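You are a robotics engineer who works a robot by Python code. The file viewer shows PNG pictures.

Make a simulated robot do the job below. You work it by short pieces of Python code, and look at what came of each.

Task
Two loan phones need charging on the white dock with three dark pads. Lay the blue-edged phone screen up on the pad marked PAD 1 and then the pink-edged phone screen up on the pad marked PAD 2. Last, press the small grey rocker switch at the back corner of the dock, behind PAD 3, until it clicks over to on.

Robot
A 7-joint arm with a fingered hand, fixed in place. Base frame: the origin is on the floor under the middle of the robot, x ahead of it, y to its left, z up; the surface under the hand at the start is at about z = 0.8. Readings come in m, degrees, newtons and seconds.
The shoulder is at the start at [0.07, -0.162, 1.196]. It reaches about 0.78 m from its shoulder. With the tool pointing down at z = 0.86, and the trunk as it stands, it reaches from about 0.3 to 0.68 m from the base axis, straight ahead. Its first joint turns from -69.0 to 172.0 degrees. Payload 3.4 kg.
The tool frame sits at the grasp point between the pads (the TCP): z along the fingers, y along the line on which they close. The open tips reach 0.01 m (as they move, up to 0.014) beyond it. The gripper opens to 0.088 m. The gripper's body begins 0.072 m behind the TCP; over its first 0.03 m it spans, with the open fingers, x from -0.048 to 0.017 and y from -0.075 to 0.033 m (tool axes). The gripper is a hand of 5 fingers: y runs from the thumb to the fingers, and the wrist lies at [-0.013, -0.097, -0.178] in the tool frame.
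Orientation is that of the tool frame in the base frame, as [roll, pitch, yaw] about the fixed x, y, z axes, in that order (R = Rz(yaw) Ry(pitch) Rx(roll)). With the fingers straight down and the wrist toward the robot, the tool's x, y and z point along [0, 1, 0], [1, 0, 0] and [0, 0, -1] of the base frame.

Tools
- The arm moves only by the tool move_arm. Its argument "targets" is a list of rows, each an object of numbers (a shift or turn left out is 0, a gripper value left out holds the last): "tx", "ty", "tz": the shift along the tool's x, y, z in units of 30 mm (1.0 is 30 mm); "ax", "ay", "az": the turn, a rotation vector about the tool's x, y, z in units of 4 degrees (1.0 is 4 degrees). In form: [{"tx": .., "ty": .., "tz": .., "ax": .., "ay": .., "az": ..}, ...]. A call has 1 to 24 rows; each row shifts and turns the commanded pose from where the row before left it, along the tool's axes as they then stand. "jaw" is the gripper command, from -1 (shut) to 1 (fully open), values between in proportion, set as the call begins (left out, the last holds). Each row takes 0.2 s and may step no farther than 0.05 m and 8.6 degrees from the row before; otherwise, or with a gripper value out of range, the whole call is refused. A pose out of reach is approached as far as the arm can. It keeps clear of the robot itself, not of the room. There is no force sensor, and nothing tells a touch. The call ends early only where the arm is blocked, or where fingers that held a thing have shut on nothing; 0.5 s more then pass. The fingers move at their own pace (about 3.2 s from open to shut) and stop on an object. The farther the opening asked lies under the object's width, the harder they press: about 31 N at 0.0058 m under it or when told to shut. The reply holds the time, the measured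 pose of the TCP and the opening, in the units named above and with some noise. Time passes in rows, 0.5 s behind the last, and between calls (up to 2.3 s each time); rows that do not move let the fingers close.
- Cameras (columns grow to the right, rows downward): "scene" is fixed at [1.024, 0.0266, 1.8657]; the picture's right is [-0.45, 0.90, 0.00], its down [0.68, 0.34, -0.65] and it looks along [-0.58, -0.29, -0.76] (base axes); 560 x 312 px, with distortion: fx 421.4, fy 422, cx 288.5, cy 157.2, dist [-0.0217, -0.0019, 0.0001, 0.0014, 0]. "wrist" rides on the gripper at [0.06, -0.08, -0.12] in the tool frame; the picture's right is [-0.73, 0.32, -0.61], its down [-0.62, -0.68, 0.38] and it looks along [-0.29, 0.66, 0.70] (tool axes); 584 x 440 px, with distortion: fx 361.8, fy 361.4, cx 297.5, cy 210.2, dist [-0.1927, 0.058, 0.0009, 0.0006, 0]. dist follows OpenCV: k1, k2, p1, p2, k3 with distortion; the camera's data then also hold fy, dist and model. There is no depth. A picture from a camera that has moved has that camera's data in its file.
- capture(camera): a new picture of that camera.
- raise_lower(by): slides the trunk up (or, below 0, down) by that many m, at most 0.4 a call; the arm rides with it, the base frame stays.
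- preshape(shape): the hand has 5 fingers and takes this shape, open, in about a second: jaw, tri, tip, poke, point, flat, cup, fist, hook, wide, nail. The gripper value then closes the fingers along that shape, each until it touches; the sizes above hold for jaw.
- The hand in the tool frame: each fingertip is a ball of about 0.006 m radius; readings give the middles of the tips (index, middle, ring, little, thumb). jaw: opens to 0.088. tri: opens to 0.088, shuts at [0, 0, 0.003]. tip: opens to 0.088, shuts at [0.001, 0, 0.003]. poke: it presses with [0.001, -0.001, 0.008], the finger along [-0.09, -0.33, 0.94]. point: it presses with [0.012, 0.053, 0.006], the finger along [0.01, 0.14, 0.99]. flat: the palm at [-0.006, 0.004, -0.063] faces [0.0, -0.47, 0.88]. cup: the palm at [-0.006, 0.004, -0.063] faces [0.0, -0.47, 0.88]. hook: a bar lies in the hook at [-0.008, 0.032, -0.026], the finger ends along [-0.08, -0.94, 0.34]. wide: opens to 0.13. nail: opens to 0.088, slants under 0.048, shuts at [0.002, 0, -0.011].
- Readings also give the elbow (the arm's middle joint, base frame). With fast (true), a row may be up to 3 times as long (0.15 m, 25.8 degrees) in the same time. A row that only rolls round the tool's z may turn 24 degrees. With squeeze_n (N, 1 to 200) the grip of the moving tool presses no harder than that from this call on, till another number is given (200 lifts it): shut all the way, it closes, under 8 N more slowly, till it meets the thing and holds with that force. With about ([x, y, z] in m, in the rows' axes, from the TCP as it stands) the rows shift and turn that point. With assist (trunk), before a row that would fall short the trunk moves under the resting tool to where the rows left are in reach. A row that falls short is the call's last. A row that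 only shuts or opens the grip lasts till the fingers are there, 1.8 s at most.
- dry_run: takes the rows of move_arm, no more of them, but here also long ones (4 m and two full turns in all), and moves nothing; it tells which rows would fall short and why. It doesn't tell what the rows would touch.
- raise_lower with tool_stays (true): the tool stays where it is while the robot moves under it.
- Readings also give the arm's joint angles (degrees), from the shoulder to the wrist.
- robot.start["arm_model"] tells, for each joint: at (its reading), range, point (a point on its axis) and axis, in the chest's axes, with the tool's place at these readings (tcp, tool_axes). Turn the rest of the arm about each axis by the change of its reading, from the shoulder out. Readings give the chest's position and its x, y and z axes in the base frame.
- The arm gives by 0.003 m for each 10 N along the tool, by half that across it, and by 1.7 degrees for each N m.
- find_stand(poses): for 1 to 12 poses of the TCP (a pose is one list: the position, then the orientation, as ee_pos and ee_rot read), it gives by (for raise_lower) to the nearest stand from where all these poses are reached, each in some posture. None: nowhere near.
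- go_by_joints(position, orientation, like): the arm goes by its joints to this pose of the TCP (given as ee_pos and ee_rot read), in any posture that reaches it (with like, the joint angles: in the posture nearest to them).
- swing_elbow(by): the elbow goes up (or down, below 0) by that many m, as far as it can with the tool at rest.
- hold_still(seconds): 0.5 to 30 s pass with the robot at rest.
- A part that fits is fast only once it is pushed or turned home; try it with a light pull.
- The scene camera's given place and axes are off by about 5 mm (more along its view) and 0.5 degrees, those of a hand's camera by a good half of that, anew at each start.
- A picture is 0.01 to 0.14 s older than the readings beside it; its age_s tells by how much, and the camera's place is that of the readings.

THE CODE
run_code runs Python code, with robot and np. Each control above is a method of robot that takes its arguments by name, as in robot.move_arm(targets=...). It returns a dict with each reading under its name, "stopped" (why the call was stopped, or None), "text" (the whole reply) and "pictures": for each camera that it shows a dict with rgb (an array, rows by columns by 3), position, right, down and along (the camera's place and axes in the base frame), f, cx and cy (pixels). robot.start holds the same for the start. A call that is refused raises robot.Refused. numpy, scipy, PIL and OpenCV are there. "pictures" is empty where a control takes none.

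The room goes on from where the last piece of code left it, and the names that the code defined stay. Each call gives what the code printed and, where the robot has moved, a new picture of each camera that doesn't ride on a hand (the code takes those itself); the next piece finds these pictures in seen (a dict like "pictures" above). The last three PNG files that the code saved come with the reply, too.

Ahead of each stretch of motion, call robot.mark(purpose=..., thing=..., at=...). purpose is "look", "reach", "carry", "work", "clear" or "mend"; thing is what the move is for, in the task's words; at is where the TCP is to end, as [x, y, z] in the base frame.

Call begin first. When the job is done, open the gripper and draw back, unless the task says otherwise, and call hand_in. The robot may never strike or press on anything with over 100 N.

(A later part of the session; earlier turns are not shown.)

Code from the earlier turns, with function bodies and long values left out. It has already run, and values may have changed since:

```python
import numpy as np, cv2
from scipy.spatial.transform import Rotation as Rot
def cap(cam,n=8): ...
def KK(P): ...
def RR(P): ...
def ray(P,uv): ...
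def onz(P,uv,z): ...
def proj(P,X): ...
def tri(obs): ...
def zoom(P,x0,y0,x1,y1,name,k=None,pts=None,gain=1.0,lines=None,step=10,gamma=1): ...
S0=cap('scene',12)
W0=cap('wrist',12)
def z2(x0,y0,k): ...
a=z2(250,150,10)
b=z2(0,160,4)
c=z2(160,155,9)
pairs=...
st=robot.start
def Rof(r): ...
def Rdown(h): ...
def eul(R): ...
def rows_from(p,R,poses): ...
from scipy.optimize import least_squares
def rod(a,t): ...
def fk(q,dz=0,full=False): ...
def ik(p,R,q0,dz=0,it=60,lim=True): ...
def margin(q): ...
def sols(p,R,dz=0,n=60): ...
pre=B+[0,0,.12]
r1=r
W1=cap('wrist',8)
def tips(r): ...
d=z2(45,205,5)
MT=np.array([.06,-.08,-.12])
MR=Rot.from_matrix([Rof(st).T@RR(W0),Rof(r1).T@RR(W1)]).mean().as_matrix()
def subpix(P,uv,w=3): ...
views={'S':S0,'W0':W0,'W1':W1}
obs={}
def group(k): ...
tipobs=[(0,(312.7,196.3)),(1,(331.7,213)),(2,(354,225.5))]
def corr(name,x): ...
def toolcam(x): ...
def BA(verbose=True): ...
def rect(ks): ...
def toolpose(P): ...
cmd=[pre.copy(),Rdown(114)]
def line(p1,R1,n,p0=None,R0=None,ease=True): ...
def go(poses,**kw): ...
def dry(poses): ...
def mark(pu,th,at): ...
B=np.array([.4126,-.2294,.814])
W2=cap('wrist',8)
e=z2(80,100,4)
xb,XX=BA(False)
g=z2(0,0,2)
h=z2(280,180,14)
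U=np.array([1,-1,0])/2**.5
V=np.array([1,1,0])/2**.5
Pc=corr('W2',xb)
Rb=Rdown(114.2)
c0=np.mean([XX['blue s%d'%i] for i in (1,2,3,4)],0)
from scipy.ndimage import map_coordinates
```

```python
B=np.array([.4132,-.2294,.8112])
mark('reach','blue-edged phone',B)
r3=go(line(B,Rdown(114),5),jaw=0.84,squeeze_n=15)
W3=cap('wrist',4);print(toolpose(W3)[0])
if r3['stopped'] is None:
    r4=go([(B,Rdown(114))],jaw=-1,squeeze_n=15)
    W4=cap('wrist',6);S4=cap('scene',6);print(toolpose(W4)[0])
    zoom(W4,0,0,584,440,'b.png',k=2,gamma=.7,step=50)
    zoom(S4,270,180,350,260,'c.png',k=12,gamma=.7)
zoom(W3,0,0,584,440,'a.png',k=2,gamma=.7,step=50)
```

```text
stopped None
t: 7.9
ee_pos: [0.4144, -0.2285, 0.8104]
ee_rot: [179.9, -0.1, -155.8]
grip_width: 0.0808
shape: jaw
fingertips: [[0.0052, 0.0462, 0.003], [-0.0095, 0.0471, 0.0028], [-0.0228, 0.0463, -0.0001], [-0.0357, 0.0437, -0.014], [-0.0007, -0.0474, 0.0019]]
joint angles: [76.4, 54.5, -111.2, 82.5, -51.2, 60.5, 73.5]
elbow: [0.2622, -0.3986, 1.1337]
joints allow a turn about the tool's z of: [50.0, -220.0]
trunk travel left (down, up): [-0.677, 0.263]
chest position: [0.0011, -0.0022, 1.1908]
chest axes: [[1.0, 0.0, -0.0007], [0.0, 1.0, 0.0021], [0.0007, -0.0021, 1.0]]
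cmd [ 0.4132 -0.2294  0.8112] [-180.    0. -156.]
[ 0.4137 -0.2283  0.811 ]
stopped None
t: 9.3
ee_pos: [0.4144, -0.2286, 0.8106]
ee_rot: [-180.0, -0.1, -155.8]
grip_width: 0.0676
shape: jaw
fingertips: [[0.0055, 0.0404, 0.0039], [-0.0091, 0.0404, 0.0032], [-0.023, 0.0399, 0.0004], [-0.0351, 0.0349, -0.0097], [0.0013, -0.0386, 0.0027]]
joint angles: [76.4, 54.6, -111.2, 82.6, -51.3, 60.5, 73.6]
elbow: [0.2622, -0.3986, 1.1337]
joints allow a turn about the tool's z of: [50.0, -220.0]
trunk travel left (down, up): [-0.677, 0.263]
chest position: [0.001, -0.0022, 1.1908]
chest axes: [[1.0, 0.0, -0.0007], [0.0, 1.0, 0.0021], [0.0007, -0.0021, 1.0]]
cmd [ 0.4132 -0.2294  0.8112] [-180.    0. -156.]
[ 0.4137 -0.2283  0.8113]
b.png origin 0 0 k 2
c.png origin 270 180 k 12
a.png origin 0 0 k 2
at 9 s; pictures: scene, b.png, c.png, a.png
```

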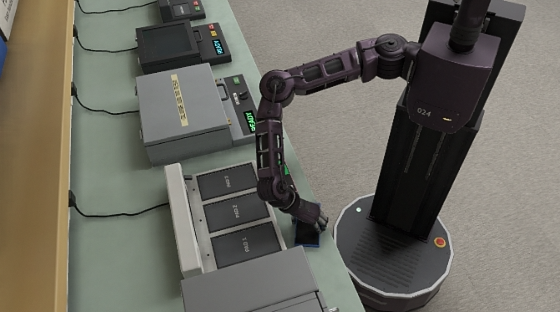

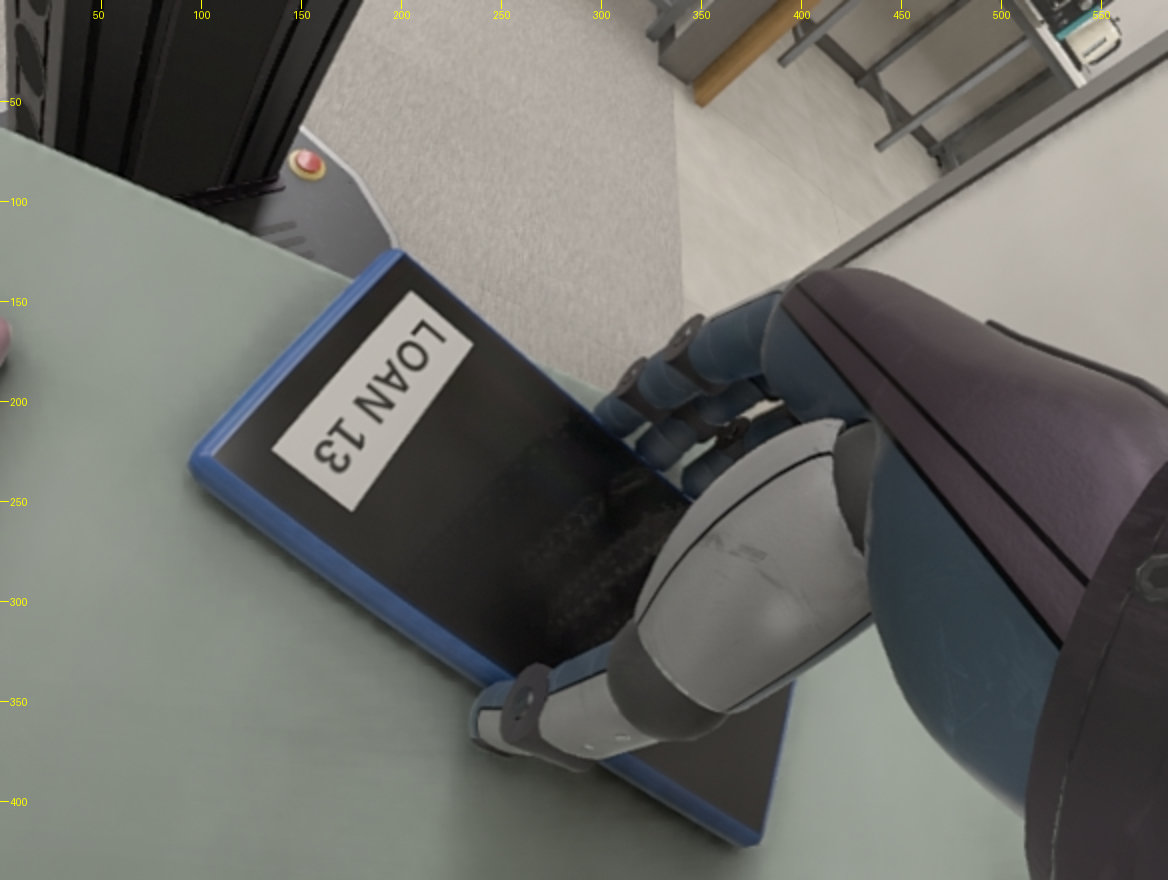

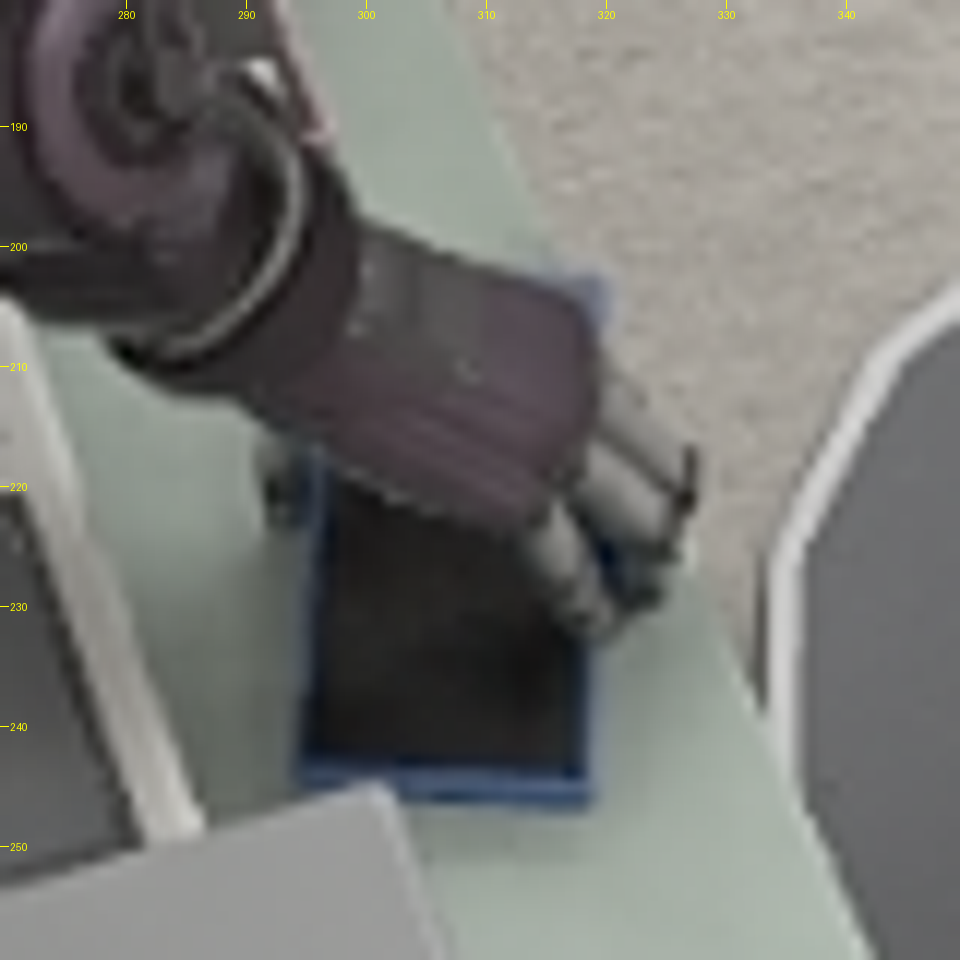

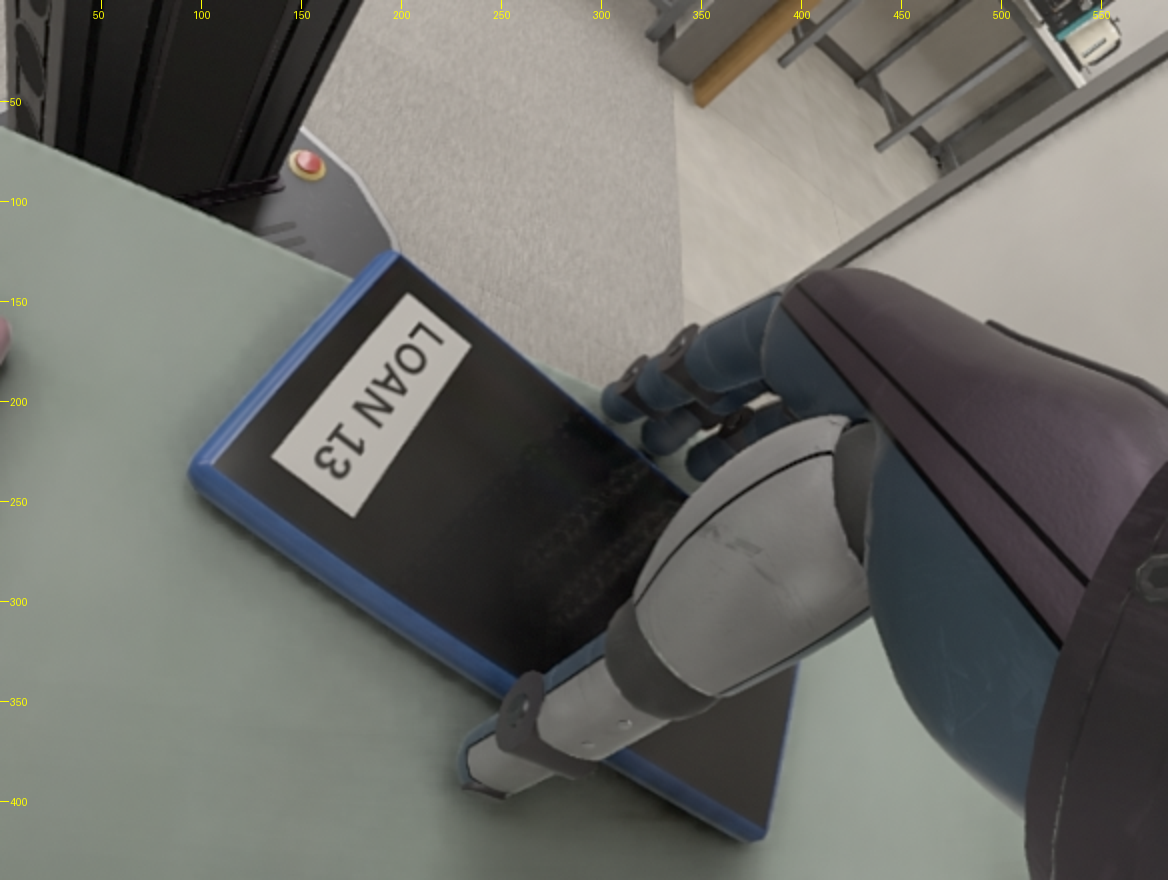

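```python
P1=np.array([.5653,-.3464,.843])
mark('carry','blue-edged phone',P1)
r5=go([(B+[0,0,z],Rdown(114)) for z in (.004,.012,.024,.040,.054,.062)])
W5=cap('wrist',6);print(toolpose(W5)[0])
zoom(W5,0,0,584,440,'a.png',k=2,gamma=.7,step=50)
```

```text
stopped None
t: 10.9
ee_pos: [0.4133, -0.2296, 0.8737]
ee_rot: [-180.0, -0.1, -155.8]
grip_width: 0.0685
shape: jaw
fingertips: [[0.0055, 0.0404, 0.0039], [-0.0091, 0.0404, 0.0032], [-0.023, 0.0399, 0.0004], [-0.0357, 0.0354, -0.0095], [0.0001, -0.0388, 0.0026]]
joint angles: [84.4, 59.2, -110.1, 90.6, -52.7, 65.4, 80.9]
elbow: [0.2511, -0.4116, 1.1625]
joints allow a turn about the tool's z of: [50.0, -280.0]
trunk travel left (down, up): [-0.677, 0.263]
chest position: [0.0012, -0.0024, 1.1908]
chest axes: [[1.0, 0.0, -0.0008], [0.0, 1.0, 0.0022], [0.0008, -0.0022, 1.0]]
cmd [ 0.4132 -0.2294  0.8732] [-180.    0. -156.]
[ 0.4138 -0.229   0.8737]
a.png origin 0 0 k 2
at 11 s; pictures: scene, a.png
```

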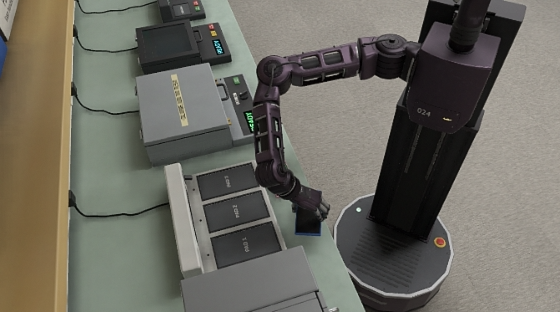

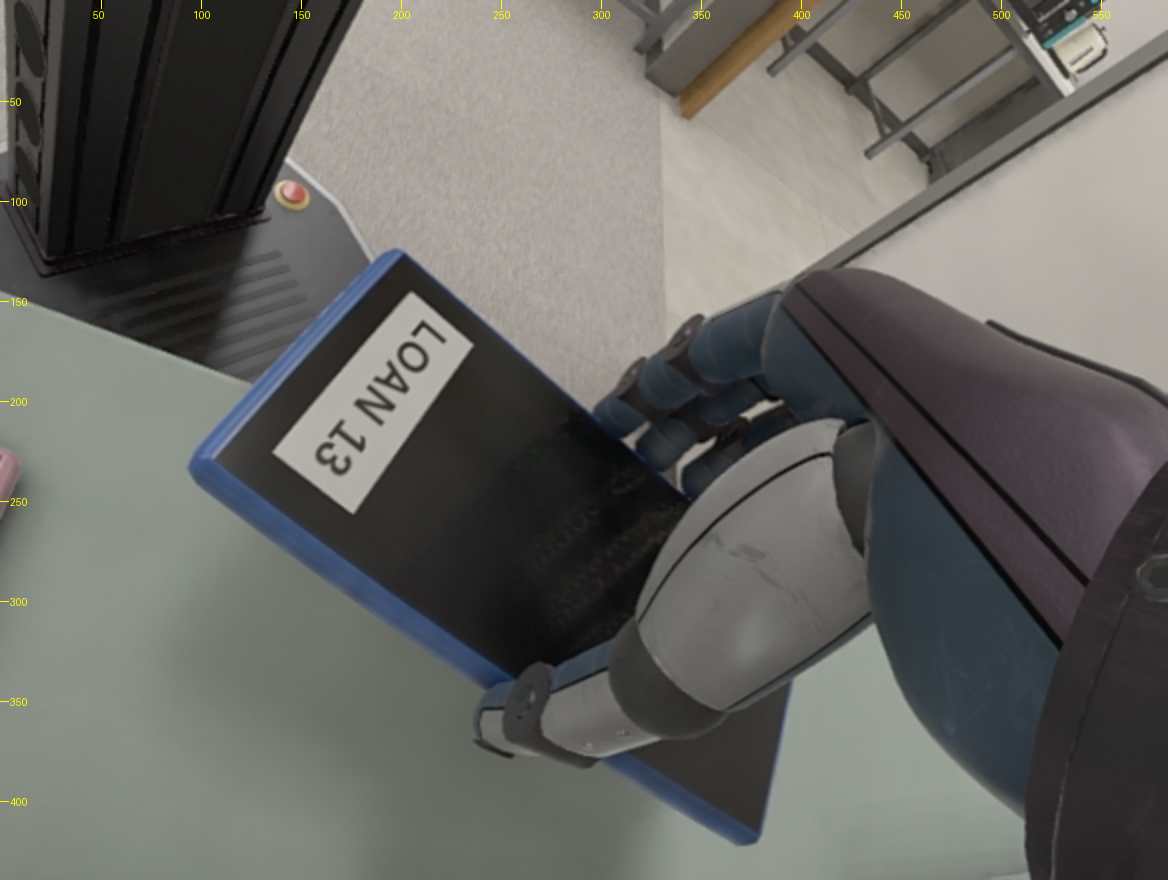

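```python
views['W3']=W3
for k,uv in {'blue label':g(271,456),'blue label2':g(353,518),'blue label3':g(408,292),'blue label4':g(471,345),'blue s1':g(213,463),'blue s2':g(763,830),'blue s4':g(400,256),'estop':g(307,164)}.items(): obs[k]['W3']=uv
xb,XX=BA(False)
cB=rect(['blue s1','blue s2','blue s3','blue s4'])
def inhand(px,c,h):
    ks=list(px);M=(np.array([XX[k] for k in ks])-c)@Rdown(h);T=toolcam(xb)
    s=least_squares(lambda x:(proj(T,M@Rot.from_rotvec(x[3:]).as_matrix().T+x[:3])-np.array([px[k] for k in ks])).ravel(),np.zeros(6),x_scale=.001)
    print('in hand',s.x[:3],np.degrees(s.x[3:]),np.abs(s.fun).max());return s.x
ih=inhand({'blue label':g(272,452),'blue label2':g(353,515),'blue label3':g(412,291),'blue label4':g(474,345),'blue s1':g(213,459),'blue s2':g(757,833),'blue s4':g(404,254)},cB,114.2)
tgt=np.array([P1[0],P1[1],.872])
r6=go(line(tgt,Rdown(45),14))
W6=cap('wrist',8);S6=cap('scene',6);print(toolpose(W6)[0])
views['W6']=W6;xb=np.r_[xb[:12+6*(len(views)-2)],np.zeros(6)]
zoom(W6,0,0,584,440,'a.png',k=2,gamma=.7,step=50,pts=proj(corr('W6',xb),[XX[k] for k in XX if group(k) in('rim','led')]))
```

```text
S rms 0.18 []
W0 rms 0.18 []
W1 rms 0.23 []
W2 rms 0.24 []
W3 rms 0.3 []
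cams [[-0.5 -0.   0.4  0.9 -1.  -0.5]
 [-0.3  0.3 -1.4  0.2 -0.4  1.6]
 [-0.1 -0.5 -0.3  0.1 -0.2  0.6]
 [-0.3  0.6  0.5 -0.1 -0.2 -0.2]
 [ 0.4 -0.2  0.   0.1  0.1  0.6]
 [-0.5 -0.1 -0.6  0.1 -0.1 -0.6]]
{'blue': np.float64(0.8111), 'led': np.float64(0.833), 'pink': np.float64(0.8112), 'rim': np.float64(0.8332)} [0.0015 0.0023 0.0022 0.002 ]
centre [ 0.413  -0.229   0.8111] [(np.float64(0.1406), np.float64(24.1)), (np.float64(0.0644), np.float64(114.4)), (np.float64(0.1399), np.float64(-156.1)), (np.float64(0.0649), np.float64(-66.1))]
in hand [ 0.0004 -0.0002  0.0005] [-0.1212  0.5509  0.704 ] 0.49445199991725985
stopped None
t: 14.2
ee_pos: [0.5652, -0.3466, 0.8723]
ee_rot: [179.9, 0.1, 134.9]
grip_width: 0.0684
shape: jaw
fingertips: [[0.0055, 0.0404, 0.0039], [-0.0091, 0.0404, 0.0032], [-0.023, 0.0399, 0.0004], [-0.0357, 0.0354, -0.0095], [0.0001, -0.0388, 0.0026]]
joint angles: [82.5, 55.4, -110.3, 58.8, -42.3, 42.7, 114.1]
elbow: [0.2635, -0.4003, 1.1561]
joints allow a turn about the tool's z of: [20.0, -20.0]
trunk travel left (down, up): [-0.677, 0.263]
chest position: [0.0014, -0.0026, 1.1912]
chest axes: [[1.0, 0.0, -0.001], [0.0, 1.0, 0.0024], [0.001, -0.0024, 1.0]]
cmd [ 0.5653 -0.3464  0.872 ] [180.   0. 135.]
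[ 0.5667 -0.3463  0.8723]
a.png origin 0 0 k 2
at 14 s; pictures: scene, a.png
```

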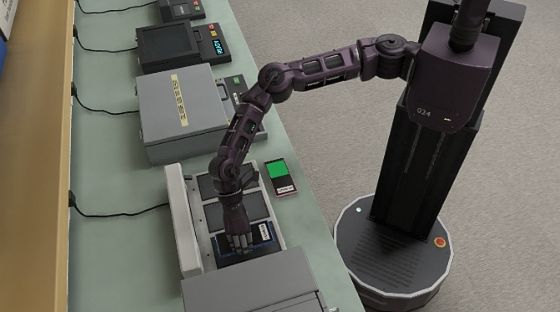

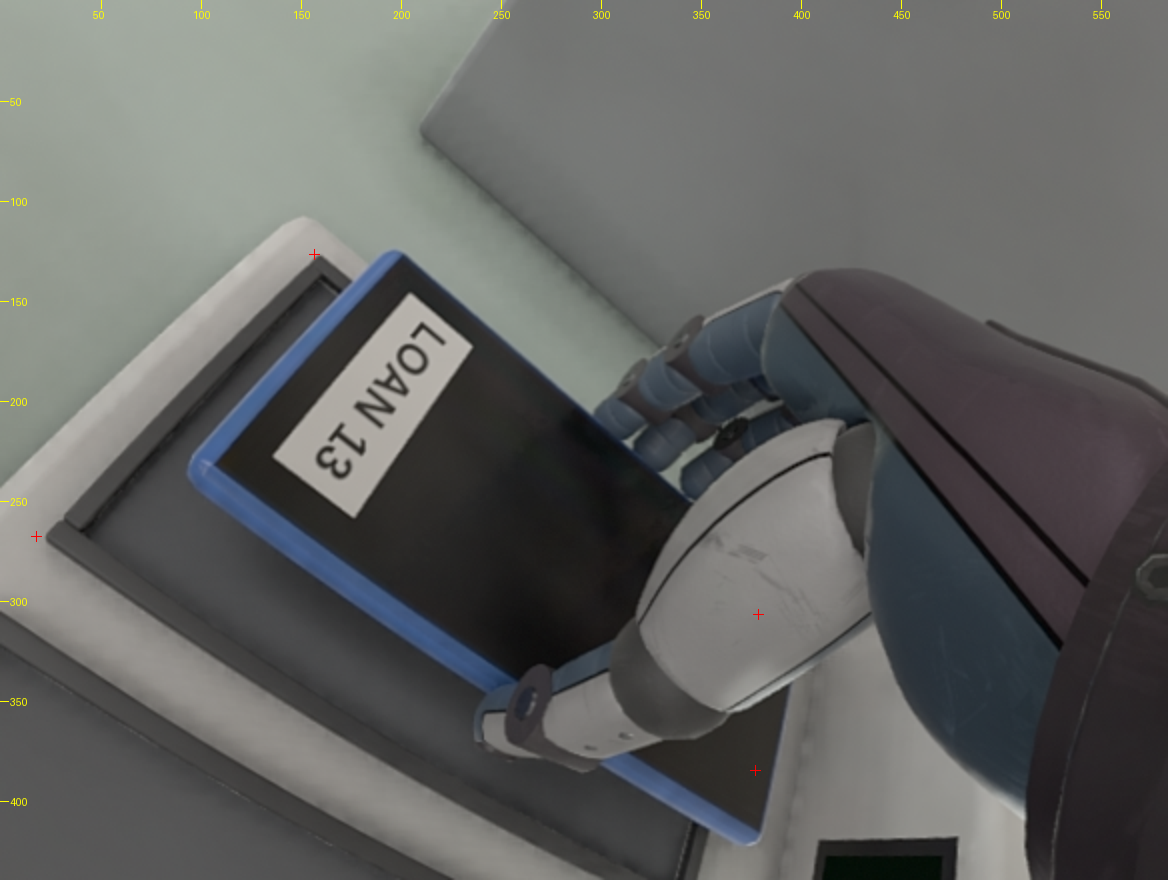

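```python
zoom(W6,130,100,200,170,'a.png',k=14,gamma=.6)
zoom(W6,0,230,80,340,'b.png',k=10,gamma=.6)
zoom(W6,300,380,500,440,'c.png',k=7,gamma=.6)
obs['p1 front left']['W6']=g(321,256);obs['p1 front right']['W6']=g(45,538)
xb,XX=BA(False)
for n in 'p1','p2':rect([n+' front left',n+' back left',n+' back right',n+' front right'])
cB=rect(['blue s1','blue s2','blue s3','blue s4'])
ih=inhand({'blue label':g(272,456),'blue label2':g(354,518),'blue label3':g(410,292),'blue label4':g(473,346),'blue s1':g(214,463),'blue s2':g(757,832),'blue s4':g(402,256)},cB,114.2)
```

```text
a.png origin 130 100 k 14
b.png origin 0 230 k 10
c.png origin 300 380 k 7
S rms 0.18 []
W0 rms 0.19 []
W1 rms 0.22 []
W2 rms 0.24 []
W3 rms 0.3 []
W6 rms 0.07 []
cams [[-0.5 -0.   0.1  0.9 -1.  -0.5]
 [-0.5  0.4 -1.7  0.3 -0.2  1.4]
 [ 0.3 -0.6 -0.2  0.2  0.1  0.6]
 [-0.3  0.6  0.4 -0.2 -0.1 -0.2]
 [ 0.5 -0.1  0.1  0.1  0.2  0.5]
 [-0.5  0.  -0.5  0.1 -0.1 -0.5]
 [-0.6 -0.1 -0.3  0.  -0.3  0. ]]
{'blue': np.float64(0.8112), 'led': np.float64(0.8332), 'pink': np.float64(0.8113), 'rim': np.float64(0.8332)} [0.0014 0.0021 0.0021 0.0017]
centre [ 0.5663 -0.347   0.8332] [(np.float64(0.181), np.float64(-44.9)), (np.float64(0.1001), np.float64(-135.5)), (np.float64(0.1803), np.float64(135.1)), (np.float64(0.0999), np.float64(44.9))]
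centre [ 0.4842 -0.4282  0.8332] [(np.float64(0.1796), np.float64(-44.8)), (np.float64(0.1001), np.float64(-135.4)), (np.float64(0.179), np.float64(134.8)), (np.float64(0.0987), np.float64(45.0))]
centre [ 0.4132 -0.2293  0.8111] [(np.float64(0.1408), np.float64(24.2)), (np.float64(0.0644), np.float64(114.5)), (np.float64(0.1401), np.float64(-156.1)), (np.float64(0.065), np.float64(-66.1))]
in hand [ 0.0003 -0.0007  0.0006] [0.2435 0.9525 0.1817] 0.6179595005710325
at 14 s; pictures: a.png, b.png, c.png
```

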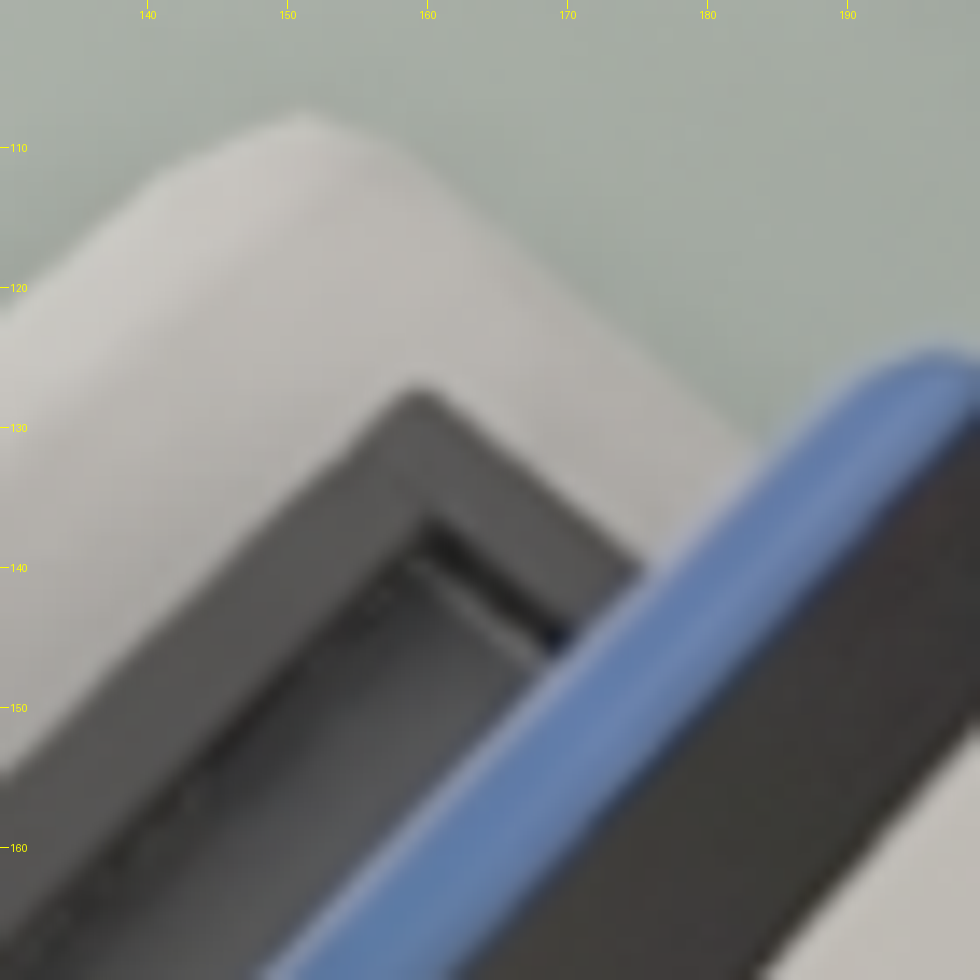

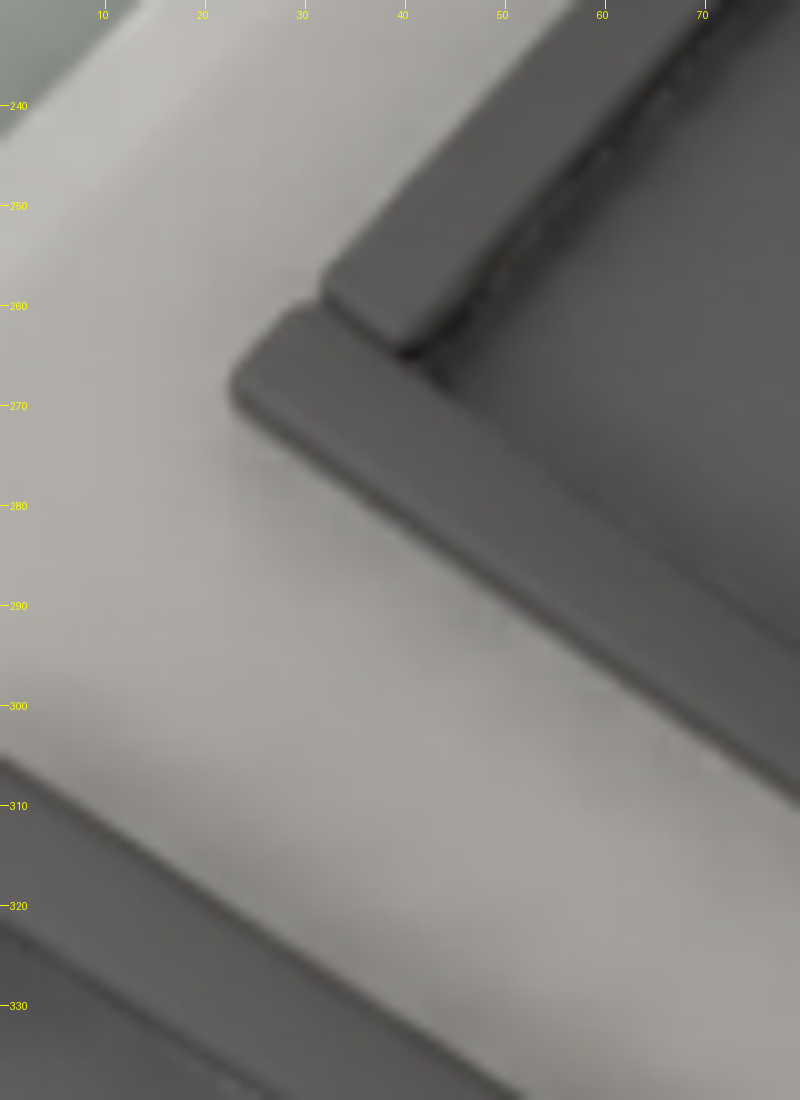

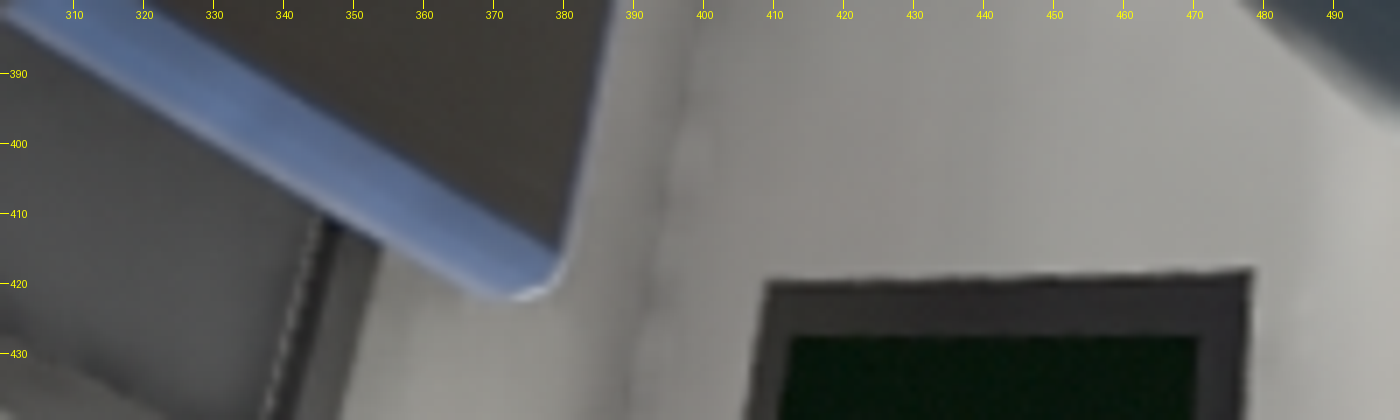

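```python
Pc=corr('W6',xb)
def UV(X): return np.array([X@U,X@V,X[2]])
for z in (.835,.834,.833,.832,.831,.830):
    print(z,'top in',UV(onz(Pc,(160.2,136.2),z)),'bot in',UV(onz(Pc,(159.2,139.7),z)),'| back top',UV(onz(Pc,(344.5,425),z))[0].round(4),'back bot',UV(onz(Pc,(341.8,425),z))[0].round(4),'| near in',UV(onz(Pc,(41,265),z)))
print('centre',UV(np.array([.5663,-.347,.8332])))
print('wall foot',UV(onz(Pc,(394,415),.831)),UV(onz(Pc,(397.5,385),.831)))
print('dock front',UV(onz(Pc,(130,121.5),.829)),UV(onz(Pc,(0,243),.829)))
print('box',UV(onz(Pc,g(420,133),.8)))
print('pink',[UV(XX['pink s%d'%i]) for i in (1,2,3,4)])
```

```text
0.835 top in [0.5593 0.1989 0.835 ] bot in [0.5603 0.1967 0.835 ] | back top 0.7288 back bot 0.7269 | near in [0.5602 0.11   0.835 ]
0.834 top in [0.5592 0.1997 0.834 ] bot in [0.5601 0.1975 0.834 ] | back top 0.7297 back bot 0.7278 | near in [0.5601 0.1102 0.834 ]
0.833 top in [0.559  0.2005 0.833 ] bot in [0.56   0.1982 0.833 ] | back top 0.7306 back bot 0.7287 | near in [0.56   0.1105 0.833 ]
0.832 top in [0.5589 0.2013 0.832 ] bot in [0.5598 0.199  0.832 ] | back top 0.7316 back bot 0.7296 | near in [0.5598 0.1107 0.832 ]
0.831 top in [0.5587 0.2021 0.831 ] bot in [0.5597 0.1998 0.831 ] | back top 0.7325 back bot 0.7305 | near in [0.5597 0.1109 0.831 ]
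0.83 top in [0.5585 0.2029 0.83  ] bot in [0.5595 0.2006 0.83  ] | back top 0.7334 back bot 0.7314 | near in [0.5595 0.1112 0.83  ]
centre [0.6458 0.1551 0.8332]
wall foot [0.7717 0.1438 0.831 ] [0.7698 0.1635 0.831 ]
dock front [0.5412 0.1982 0.829 ] [0.5414 0.1088 0.829 ]
box [0.5398 0.3157 0.8   ]
pink [array([0.5126, 0.0101, 0.8114]), array([0.4476, 0.0103, 0.8113]), array([ 0.5115, -0.1301,  0.8113]), array([ 0.448 , -0.1292,  0.8113])]
at 14 s; pictures: none, as the robot has not moved
```

```python
P1=np.array([.5655,-.3464,.8428])
mark('carry','blue-edged phone',P1)
r7=go([(np.r_[P1[:2],z],Rdown(45)) for z in (.866,.857,.850,.8455,.8428)])
W7=cap('wrist',6);print(toolpose(W7)[0])
zoom(W7,0,0,584,440,'a.png',k=2,gamma=.7,step=50)
```

```text
stopped None
t: 16.2
ee_pos: [0.5665, -0.3461, 0.8437]
ee_rot: [180.0, 0.1, 135.0]
grip_width: 0.0684
shape: jaw
fingertips: [[0.0055, 0.0404, 0.0039], [-0.0089, 0.0397, 0.0028], [-0.023, 0.0399, 0.0004], [-0.0357, 0.0354, -0.0095], [0.0001, -0.0388, 0.0026]]
joint angles: [77.3, 53.1, -108.0, 54.4, -39.8, 41.8, 109.7]
elbow: [0.2718, -0.392, 1.1362]
joints allow a turn about the tool's z of: [30.0, -20.0]
trunk travel left (down, up): [-0.677, 0.263]
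chest position: [0.0015, -0.0026, 1.1912]
chest axes: [[1.0, 0.0, -0.0011], [0.0, 1.0, 0.0024], [0.0011, -0.0024, 1.0]]
cmd [ 0.5655 -0.3464  0.8428] [180.   0. 135.]
[ 0.5658 -0.3474  0.8432]
a.png origin 0 0 k 2
at 16 s; pictures: scene, a.png
```

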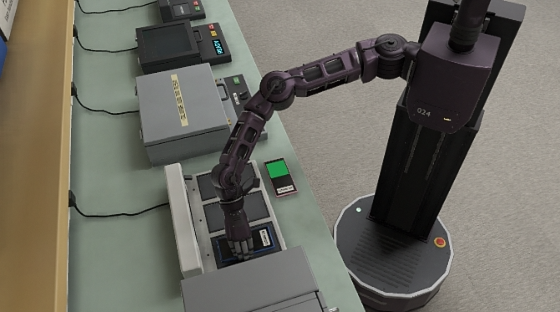

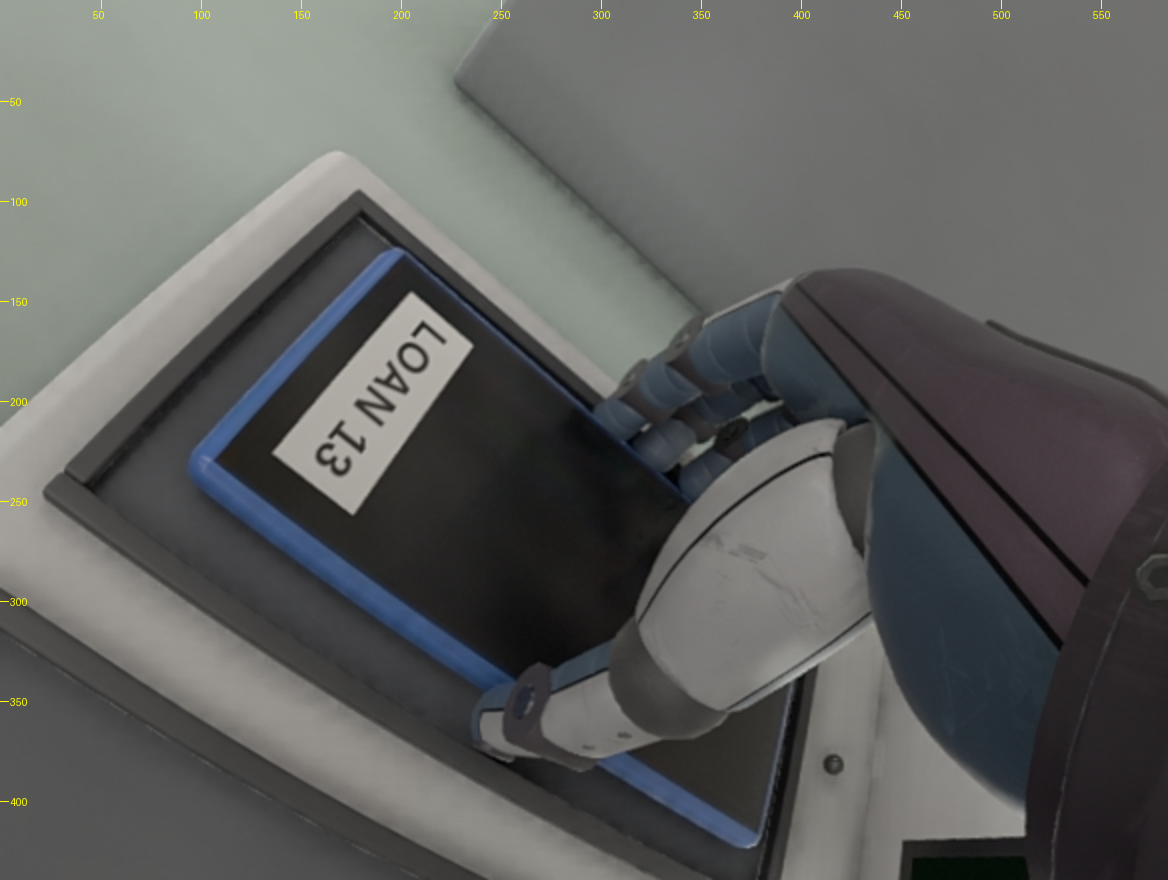

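```python
cP=rect(['pink s1','pink s2','pink s4','pink s3'])
PK=np.array([cP[0],cP[1],.8112]);P2=P1-.115*V
Z=lambda z:np.array([0,0,z])
print(P2)
dry([(P1+Z(.04),Rdown(45)),(PK+Z(.07),Rdown(134.7)),(PK,Rdown(134.7)),(PK+Z(.055),Rdown(134.7)),(P2+Z(.025),Rdown(45)),(P2,Rdown(45))])
for dz in (-.006,.05,.1):
  for z in (0,.06):
    for q0 in ([67,74,-107,83,-61,75,42],[85,70,-130,83,-50,70,40]):
        print(dz,z,ik(PK+Z(z),Rdown(134.7),q0,dz))
```

```text
centre [ 0.2971 -0.3816  0.8113] [(np.float64(0.065), np.float64(134.8)), (np.float64(0.1395), np.float64(-134.8)), (np.float64(0.0635), np.float64(-45.8)), (np.float64(0.1402), np.float64(44.6))]
[ 0.4842 -0.4277  0.8428]
every row is in reach
fingertips at the last pose, as now bent (base frame): [[0.509, -0.396, 0.839], [0.519, -0.406, 0.84], [0.529, -0.416, 0.843], [0.534, -0.428, 0.853], [0.457, -0.455, 0.84]]
-0.006 0 (array([  69.2268,   75.5429, -106.3976,   85.0499,  -61.7707,   77.772 ,   43.0829]), True)
-0.006 0 (array([  87.5362,   72.7727, -131.1844,   85.0476,  -54.5411,   72.141 ,   39.4605]), True)
-0.006 0.06 (array([  92.6407,   80.2684, -122.3298,   92.4605,  -60.1286,   81.    ,   47.5811]), False)
-0.006 0.06 (array([ 101.8736,   78.9548, -133.8158,   92.4715,  -57.9456,   81.    ,   46.3017]), False)
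0.05 0 (array([  62.0899,   68.6114, -108.1794,   75.3524,  -58.6206,   71.6285,   36.5566]), True)
0.05 0 (array([  76.4155,   65.4325, -130.8294,   75.358 ,  -48.2611,   65.598 ,   31.7622]), True)
0.05 0.06 (array([  69.7405,   75.9827, -106.2495,   85.6349,  -61.9139,   78.2792,   43.5082]), True)
0.05 0.06 (array([  88.3287,   73.2583, -131.1762,   85.6323,  -54.9033,   72.7159,   39.9732]), True)
0.1 0 (array([  55.5021,   61.0422, -109.0436,   63.6053,  -54.0273,   68.2753,   29.4859]), True)
0.1 0 (array([  66.2399,   57.9761, -129.6019,   63.6073,  -41.1521,   62.8694,   24.0672]), True)
0.1 0.06 (array([  63.3672,   69.9558, -107.9114,   77.306 ,  -59.3413,   72.576 ,   37.8124]), True)
0.1 0.06 (array([  78.4102,   66.8126, -130.966 ,   77.3089,  -49.534 ,   66.5357,   33.2092]), True)
at 16 s; pictures: scene
```

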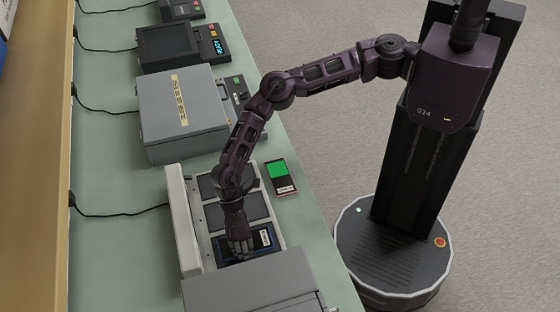

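```python
mark('clear','blue-edged phone',P1+Z(.04))
r8=go([(P1,Rdown(45))],jaw=0.76)
W8=cap('wrist',4)
r9=robot.raise_lower(by=0.04);print(r9['text']);cmd[0]=cmd[0]+Z(.04)
W9=cap('wrist',6);print(toolpose(W9)[0])
zoom(W8,0,0,584,440,'a.png',k=2,gamma=.7,step=50)
zoom(W9,0,0,584,440,'b.png',k=2,gamma=.7,step=50)
```

```text
stopped None
t: 17.6
ee_pos: [0.5651, -0.3468, 0.8447]
ee_rot: [179.9, 0.1, 135.0]
grip_width: 0.0772
shape: jaw
fingertips: [[0.0052, 0.0445, 0.0043], [-0.0087, 0.0447, 0.0029], [-0.0229, 0.0458, 0.0005], [-0.0348, 0.0424, -0.0132], [0.0001, -0.045, 0.0028]]
joint angles: [77.4, 53.2, -108.0, 54.4, -39.8, 41.8, 109.7]
elbow: [0.2712, -0.3939, 1.1388]
joints allow a turn about the tool's z of: [30.0, -20.0]
trunk travel left (down, up): [-0.677, 0.263]
chest position: [0.0012, -0.0024, 1.1912]
chest axes: [[1.0, 0.0, -0.0008], [0.0, 1.0, 0.0023], [0.0008, -0.0023, 1.0]]
cmd [ 0.5655 -0.3464  0.8428] [180.   0. 135.]
t: 18.6
ee_pos: [0.5667, -0.346, 0.8835]
ee_rot: [180.0, 0.1, 135.0]
grip_width: 0.078
shape: jaw
fingertips: [[0.0052, 0.0445, 0.0043], [-0.0087, 0.0447, 0.0029], [-0.0229, 0.0458, 0.0005], [-0.0358, 0.0436, -0.014], [-0.0005, -0.0462, 0.0027]]
joint angles: [78.2, 52.9, -109.8, 54.3, -38.2, 41.5, 108.9]
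elbow: [0.2716, -0.3928, 1.1756]
trunk travel left (down, up): [-0.717, 0.223]
chest position: [0.0018, -0.0036, 1.2306]
chest axes: [[1.0, 0.0, -0.001], [0.0, 1.0, 0.0024], [0.001, -0.0024, 1.0]]
[ 0.5665 -0.3457  0.8825]
a.png origin 0 0 k 2
b.png origin 0 0 k 2
at 19 s; pictures: scene, a.png, b.png
```

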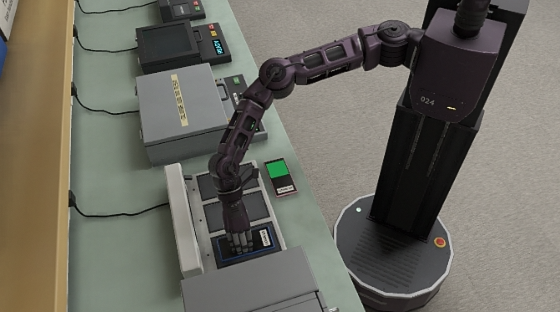

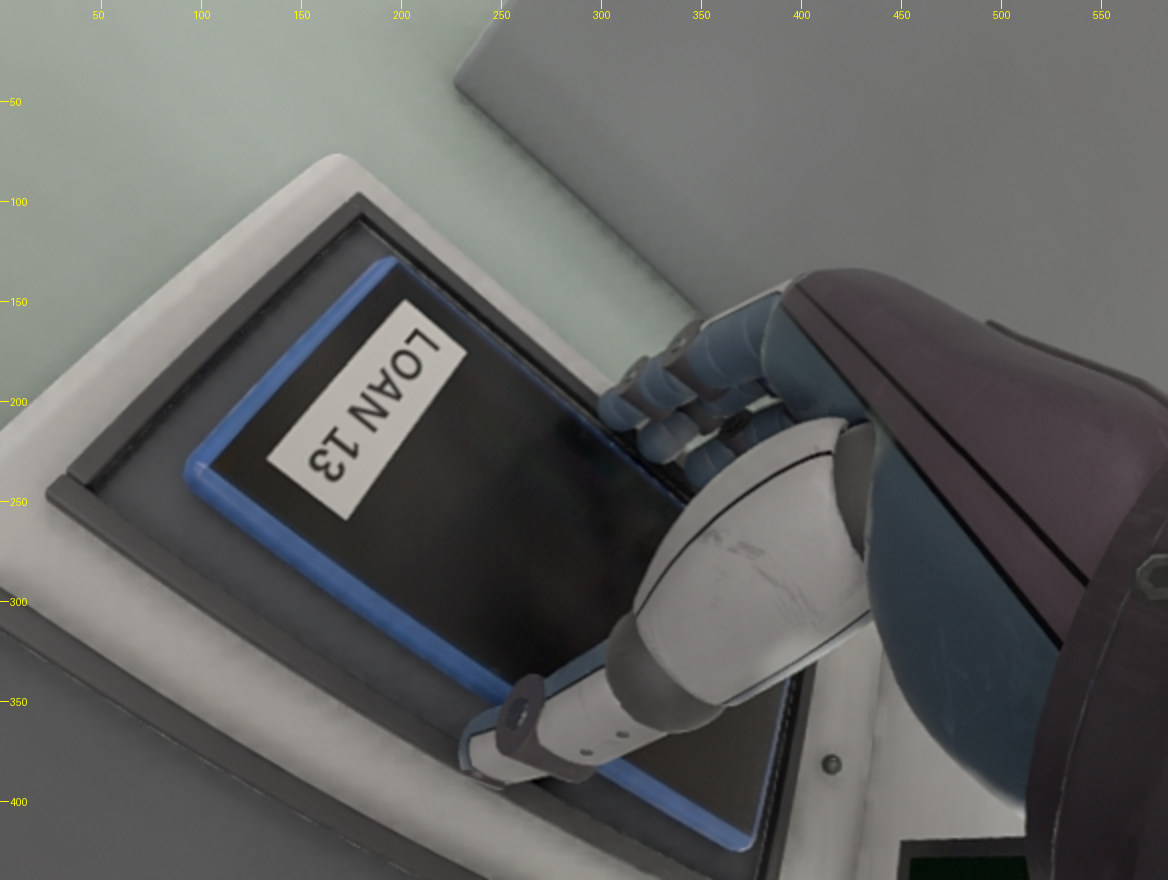

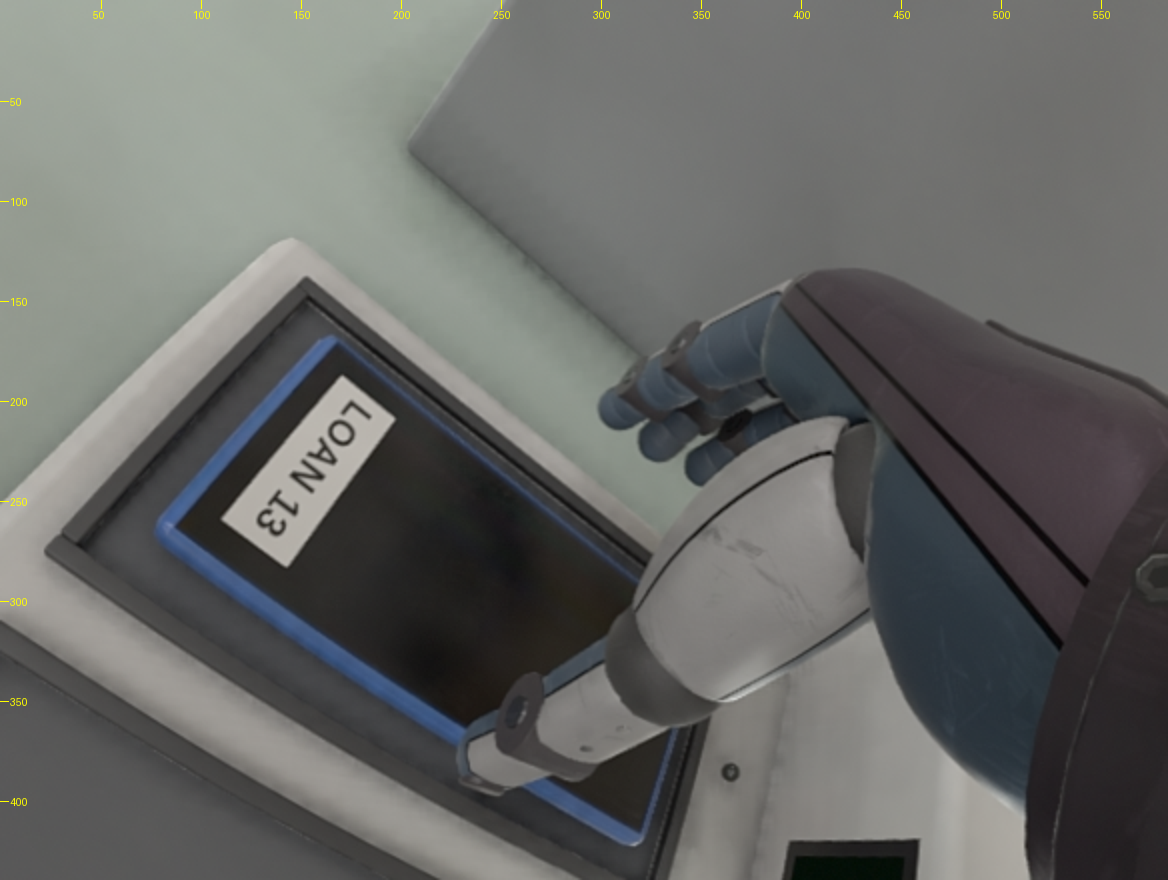

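```python
views['W7']=W7;views['W9']=W9
obs['p1 front left'].update(W7=g(359,188),W9=g(306,276));obs['p1 front right'].update(W7=g(42,493),W9=g(44,551))
obs['led1'].update(W7=g(833,764),W9=g(730.5,772))
obs['disp bl']={'W6':(409,419.7),'W7':g(903,842),'W9':g(790,841),'W0':b(1172,313)}
obs['disp tl']={'W6':(478.5,418),'W9':g(920,839),'W0':g(627,455)}
xb,XX=BA(False)
def placed(v,px,c,h,x0):
    ks=list(px);M=(np.array([XX[k] for k in ks])-c)@Rdown(h);T=corr(v,xb)
    s=least_squares(lambda x:(proj(T,M@(Rdown(45)@Rot.from_rotvec(x[3:]).as_matrix()).T+x[:3])-np.array([px[k] for k in ks])).ravel(),np.r_[x0,0,0,0],x_scale=.001)
    print('placed',s.x[:3],UV(s.x[:3]),np.degrees(s.x[3:]),np.abs(s.fun).max())
cB=rect(['blue s1','blue s2','blue s3','blue s4'])
placed('W9',{'blue label':g(221,519),'blue label2':g(287,568),'blue label3':g(342,375),'blue label4':g(396,418),'blue s1':g(173,526),'blue s2':g(640,834),'blue s4':g(335,343)},cB,114.2,P1)
for n in 'p1','p2':print(UV(rect([n+' front left',n+' back left',n+' back right',n+' front right'])))
print([UV(XX['led%d'%i]) for i in (1,2,3)],UV(XX['disp bl']),UV(XX['disp tl']))
cP=rect(['pink s1','pink s2','pink s4','pink s3']);PK=np.array([cP[0],cP[1],.8112])
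mark('reach','pink-edged phone',PK)
path=line(np.r_[PK[:2],cmd[0][2]],Rdown(134.7),16)
dzs=[0]*11+[.001,.004,.01,.018,.027]
path=[(p-Z(z),R) for (p,R),z in zip(path,dzs)]
r10=go(path,jaw=0.87)
W10=cap('wrist',8);S10=cap('scene',6);print(toolpose(W10)[0])
views['W10']=W10;xb=np.r_[xb[:12+6*(len(views)-2)],np.zeros(6)]
zoom(W10,0,0,584,440,'a.png',k=2,gamma=.7,step=50,pts=proj(corr('W10',xb),[XX[k] for k in XX if group(k)=='pink']))
zoom(S10,150,120,350,290,'b.png',k=6,gamma=.7)
```

```text
S rms 0.18 []
W0 rms 0.22 []
W1 rms 0.22 []
W2 rms 0.24 []
W3 rms 0.3 []
W6 rms 0.22 []
W7 rms 0.32 []
W9 rms 0.17 []
cams [[-0.4 -0.1  0.1  0.8 -1.1 -0.5]
 [-0.4  0.3 -1.6  0.1 -0.3  1.5]
 [ 0.2 -0.6 -0.1  0.3 -0.1  0.6]
 [-0.2  0.6  0.5 -0.1 -0.1 -0.2]
 [ 0.4 -0.1  0.1  0.1  0.1  0.6]
 [-0.6  0.1 -0.5  0.2 -0.1 -0.5]
 [-0.7  0.3 -0.8 -0.1 -0.3  0.1]
 [-0.2 -1.2  1.4  0.2 -0.1 -0.2]
 [ 0.5  0.6 -1.  -0.3  0.2  0.1]]
{'blue': np.float64(0.8109), 'led': np.float64(0.8322), 'pink': np.float64(0.8108), 'rim': np.float64(0.8327)} [0.0012 0.0015 0.0018 0.0013]
centre [ 0.4131 -0.2291  0.8109] [(np.float64(0.141), np.float64(24.1)), (np.float64(0.0645), np.float64(114.6)), (np.float64(0.1401), np.float64(-156.1)), (np.float64(0.065), np.float64(-66.1))]
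placed [ 0.5647 -0.3466  0.8411] [0.6444 0.1542 0.8411] [1.0452 0.2531 0.8118] 0.7668282233787522
centre [ 0.5662 -0.3469  0.8327] [(np.float64(0.1809), np.float64(-45.0)), (np.float64(0.1), np.float64(-135.5)), (np.float64(0.18), np.float64(135.1)), (np.float64(0.1002), np.float64(45.1))]
[0.6456 0.1551 0.8327]
centre [ 0.484  -0.4281  0.8327] [(np.float64(0.1796), np.float64(-44.8)), (np.float64(0.1), np.float64(-135.3)), (np.float64(0.1791), np.float64(134.8)), (np.float64(0.0988), np.float64(45.0))]
[0.645  0.0396 0.8327]
[array([0.7504, 0.1551, 0.8322]), array([0.7502, 0.0399, 0.8322]), array([ 0.7503, -0.0757,  0.8322])] [0.7716 0.1401 0.8437] [0.7675 0.1387 0.8919]
centre [ 0.297  -0.3814  0.8108] [(np.float64(0.0651), np.float64(134.8)), (np.float64(0.1395), np.float64(-134.8)), (np.float64(0.0636), np.float64(-45.8)), (np.float64(0.1402), np.float64(44.6))]
stopped None
t: 22.9
ee_pos: [0.2984, -0.3825, 0.8545]
ee_rot: [179.6, 0.1, -135.1]
grip_width: 0.0811
shape: jaw
fingertips: [[0.0052, 0.0458, 0.0043], [-0.0089, 0.0466, 0.0025], [-0.0226, 0.0471, 0.0007], [-0.0363, 0.0459, -0.0149], [0.0, -0.0483, 0.0012]]
joint angles: [72.0, 75.7, -108.9, 85.9, -61.2, 77.9, 43.5]
elbow: [0.1652, -0.4557, 1.1906]
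joints allow a turn about the tool's z of: [100.0, -100.0]
trunk travel left (down, up): [-0.717, 0.223]
chest position: [-0.0005, -0.0027, 1.2307]
chest axes: [[1.0, 0.0, -0.0003], [0.0, 1.0, 0.0025], [0.0003, -0.0025, 1.0]]
cmd [ 0.297  -0.3814  0.8558] [-180.     0.  -135.3]
[ 0.2973 -0.3827  0.8552]
a.png origin 0 0 k 2
b.png origin 150 120 k 6
at 23 s; pictures: scene, a.png, b.png
```

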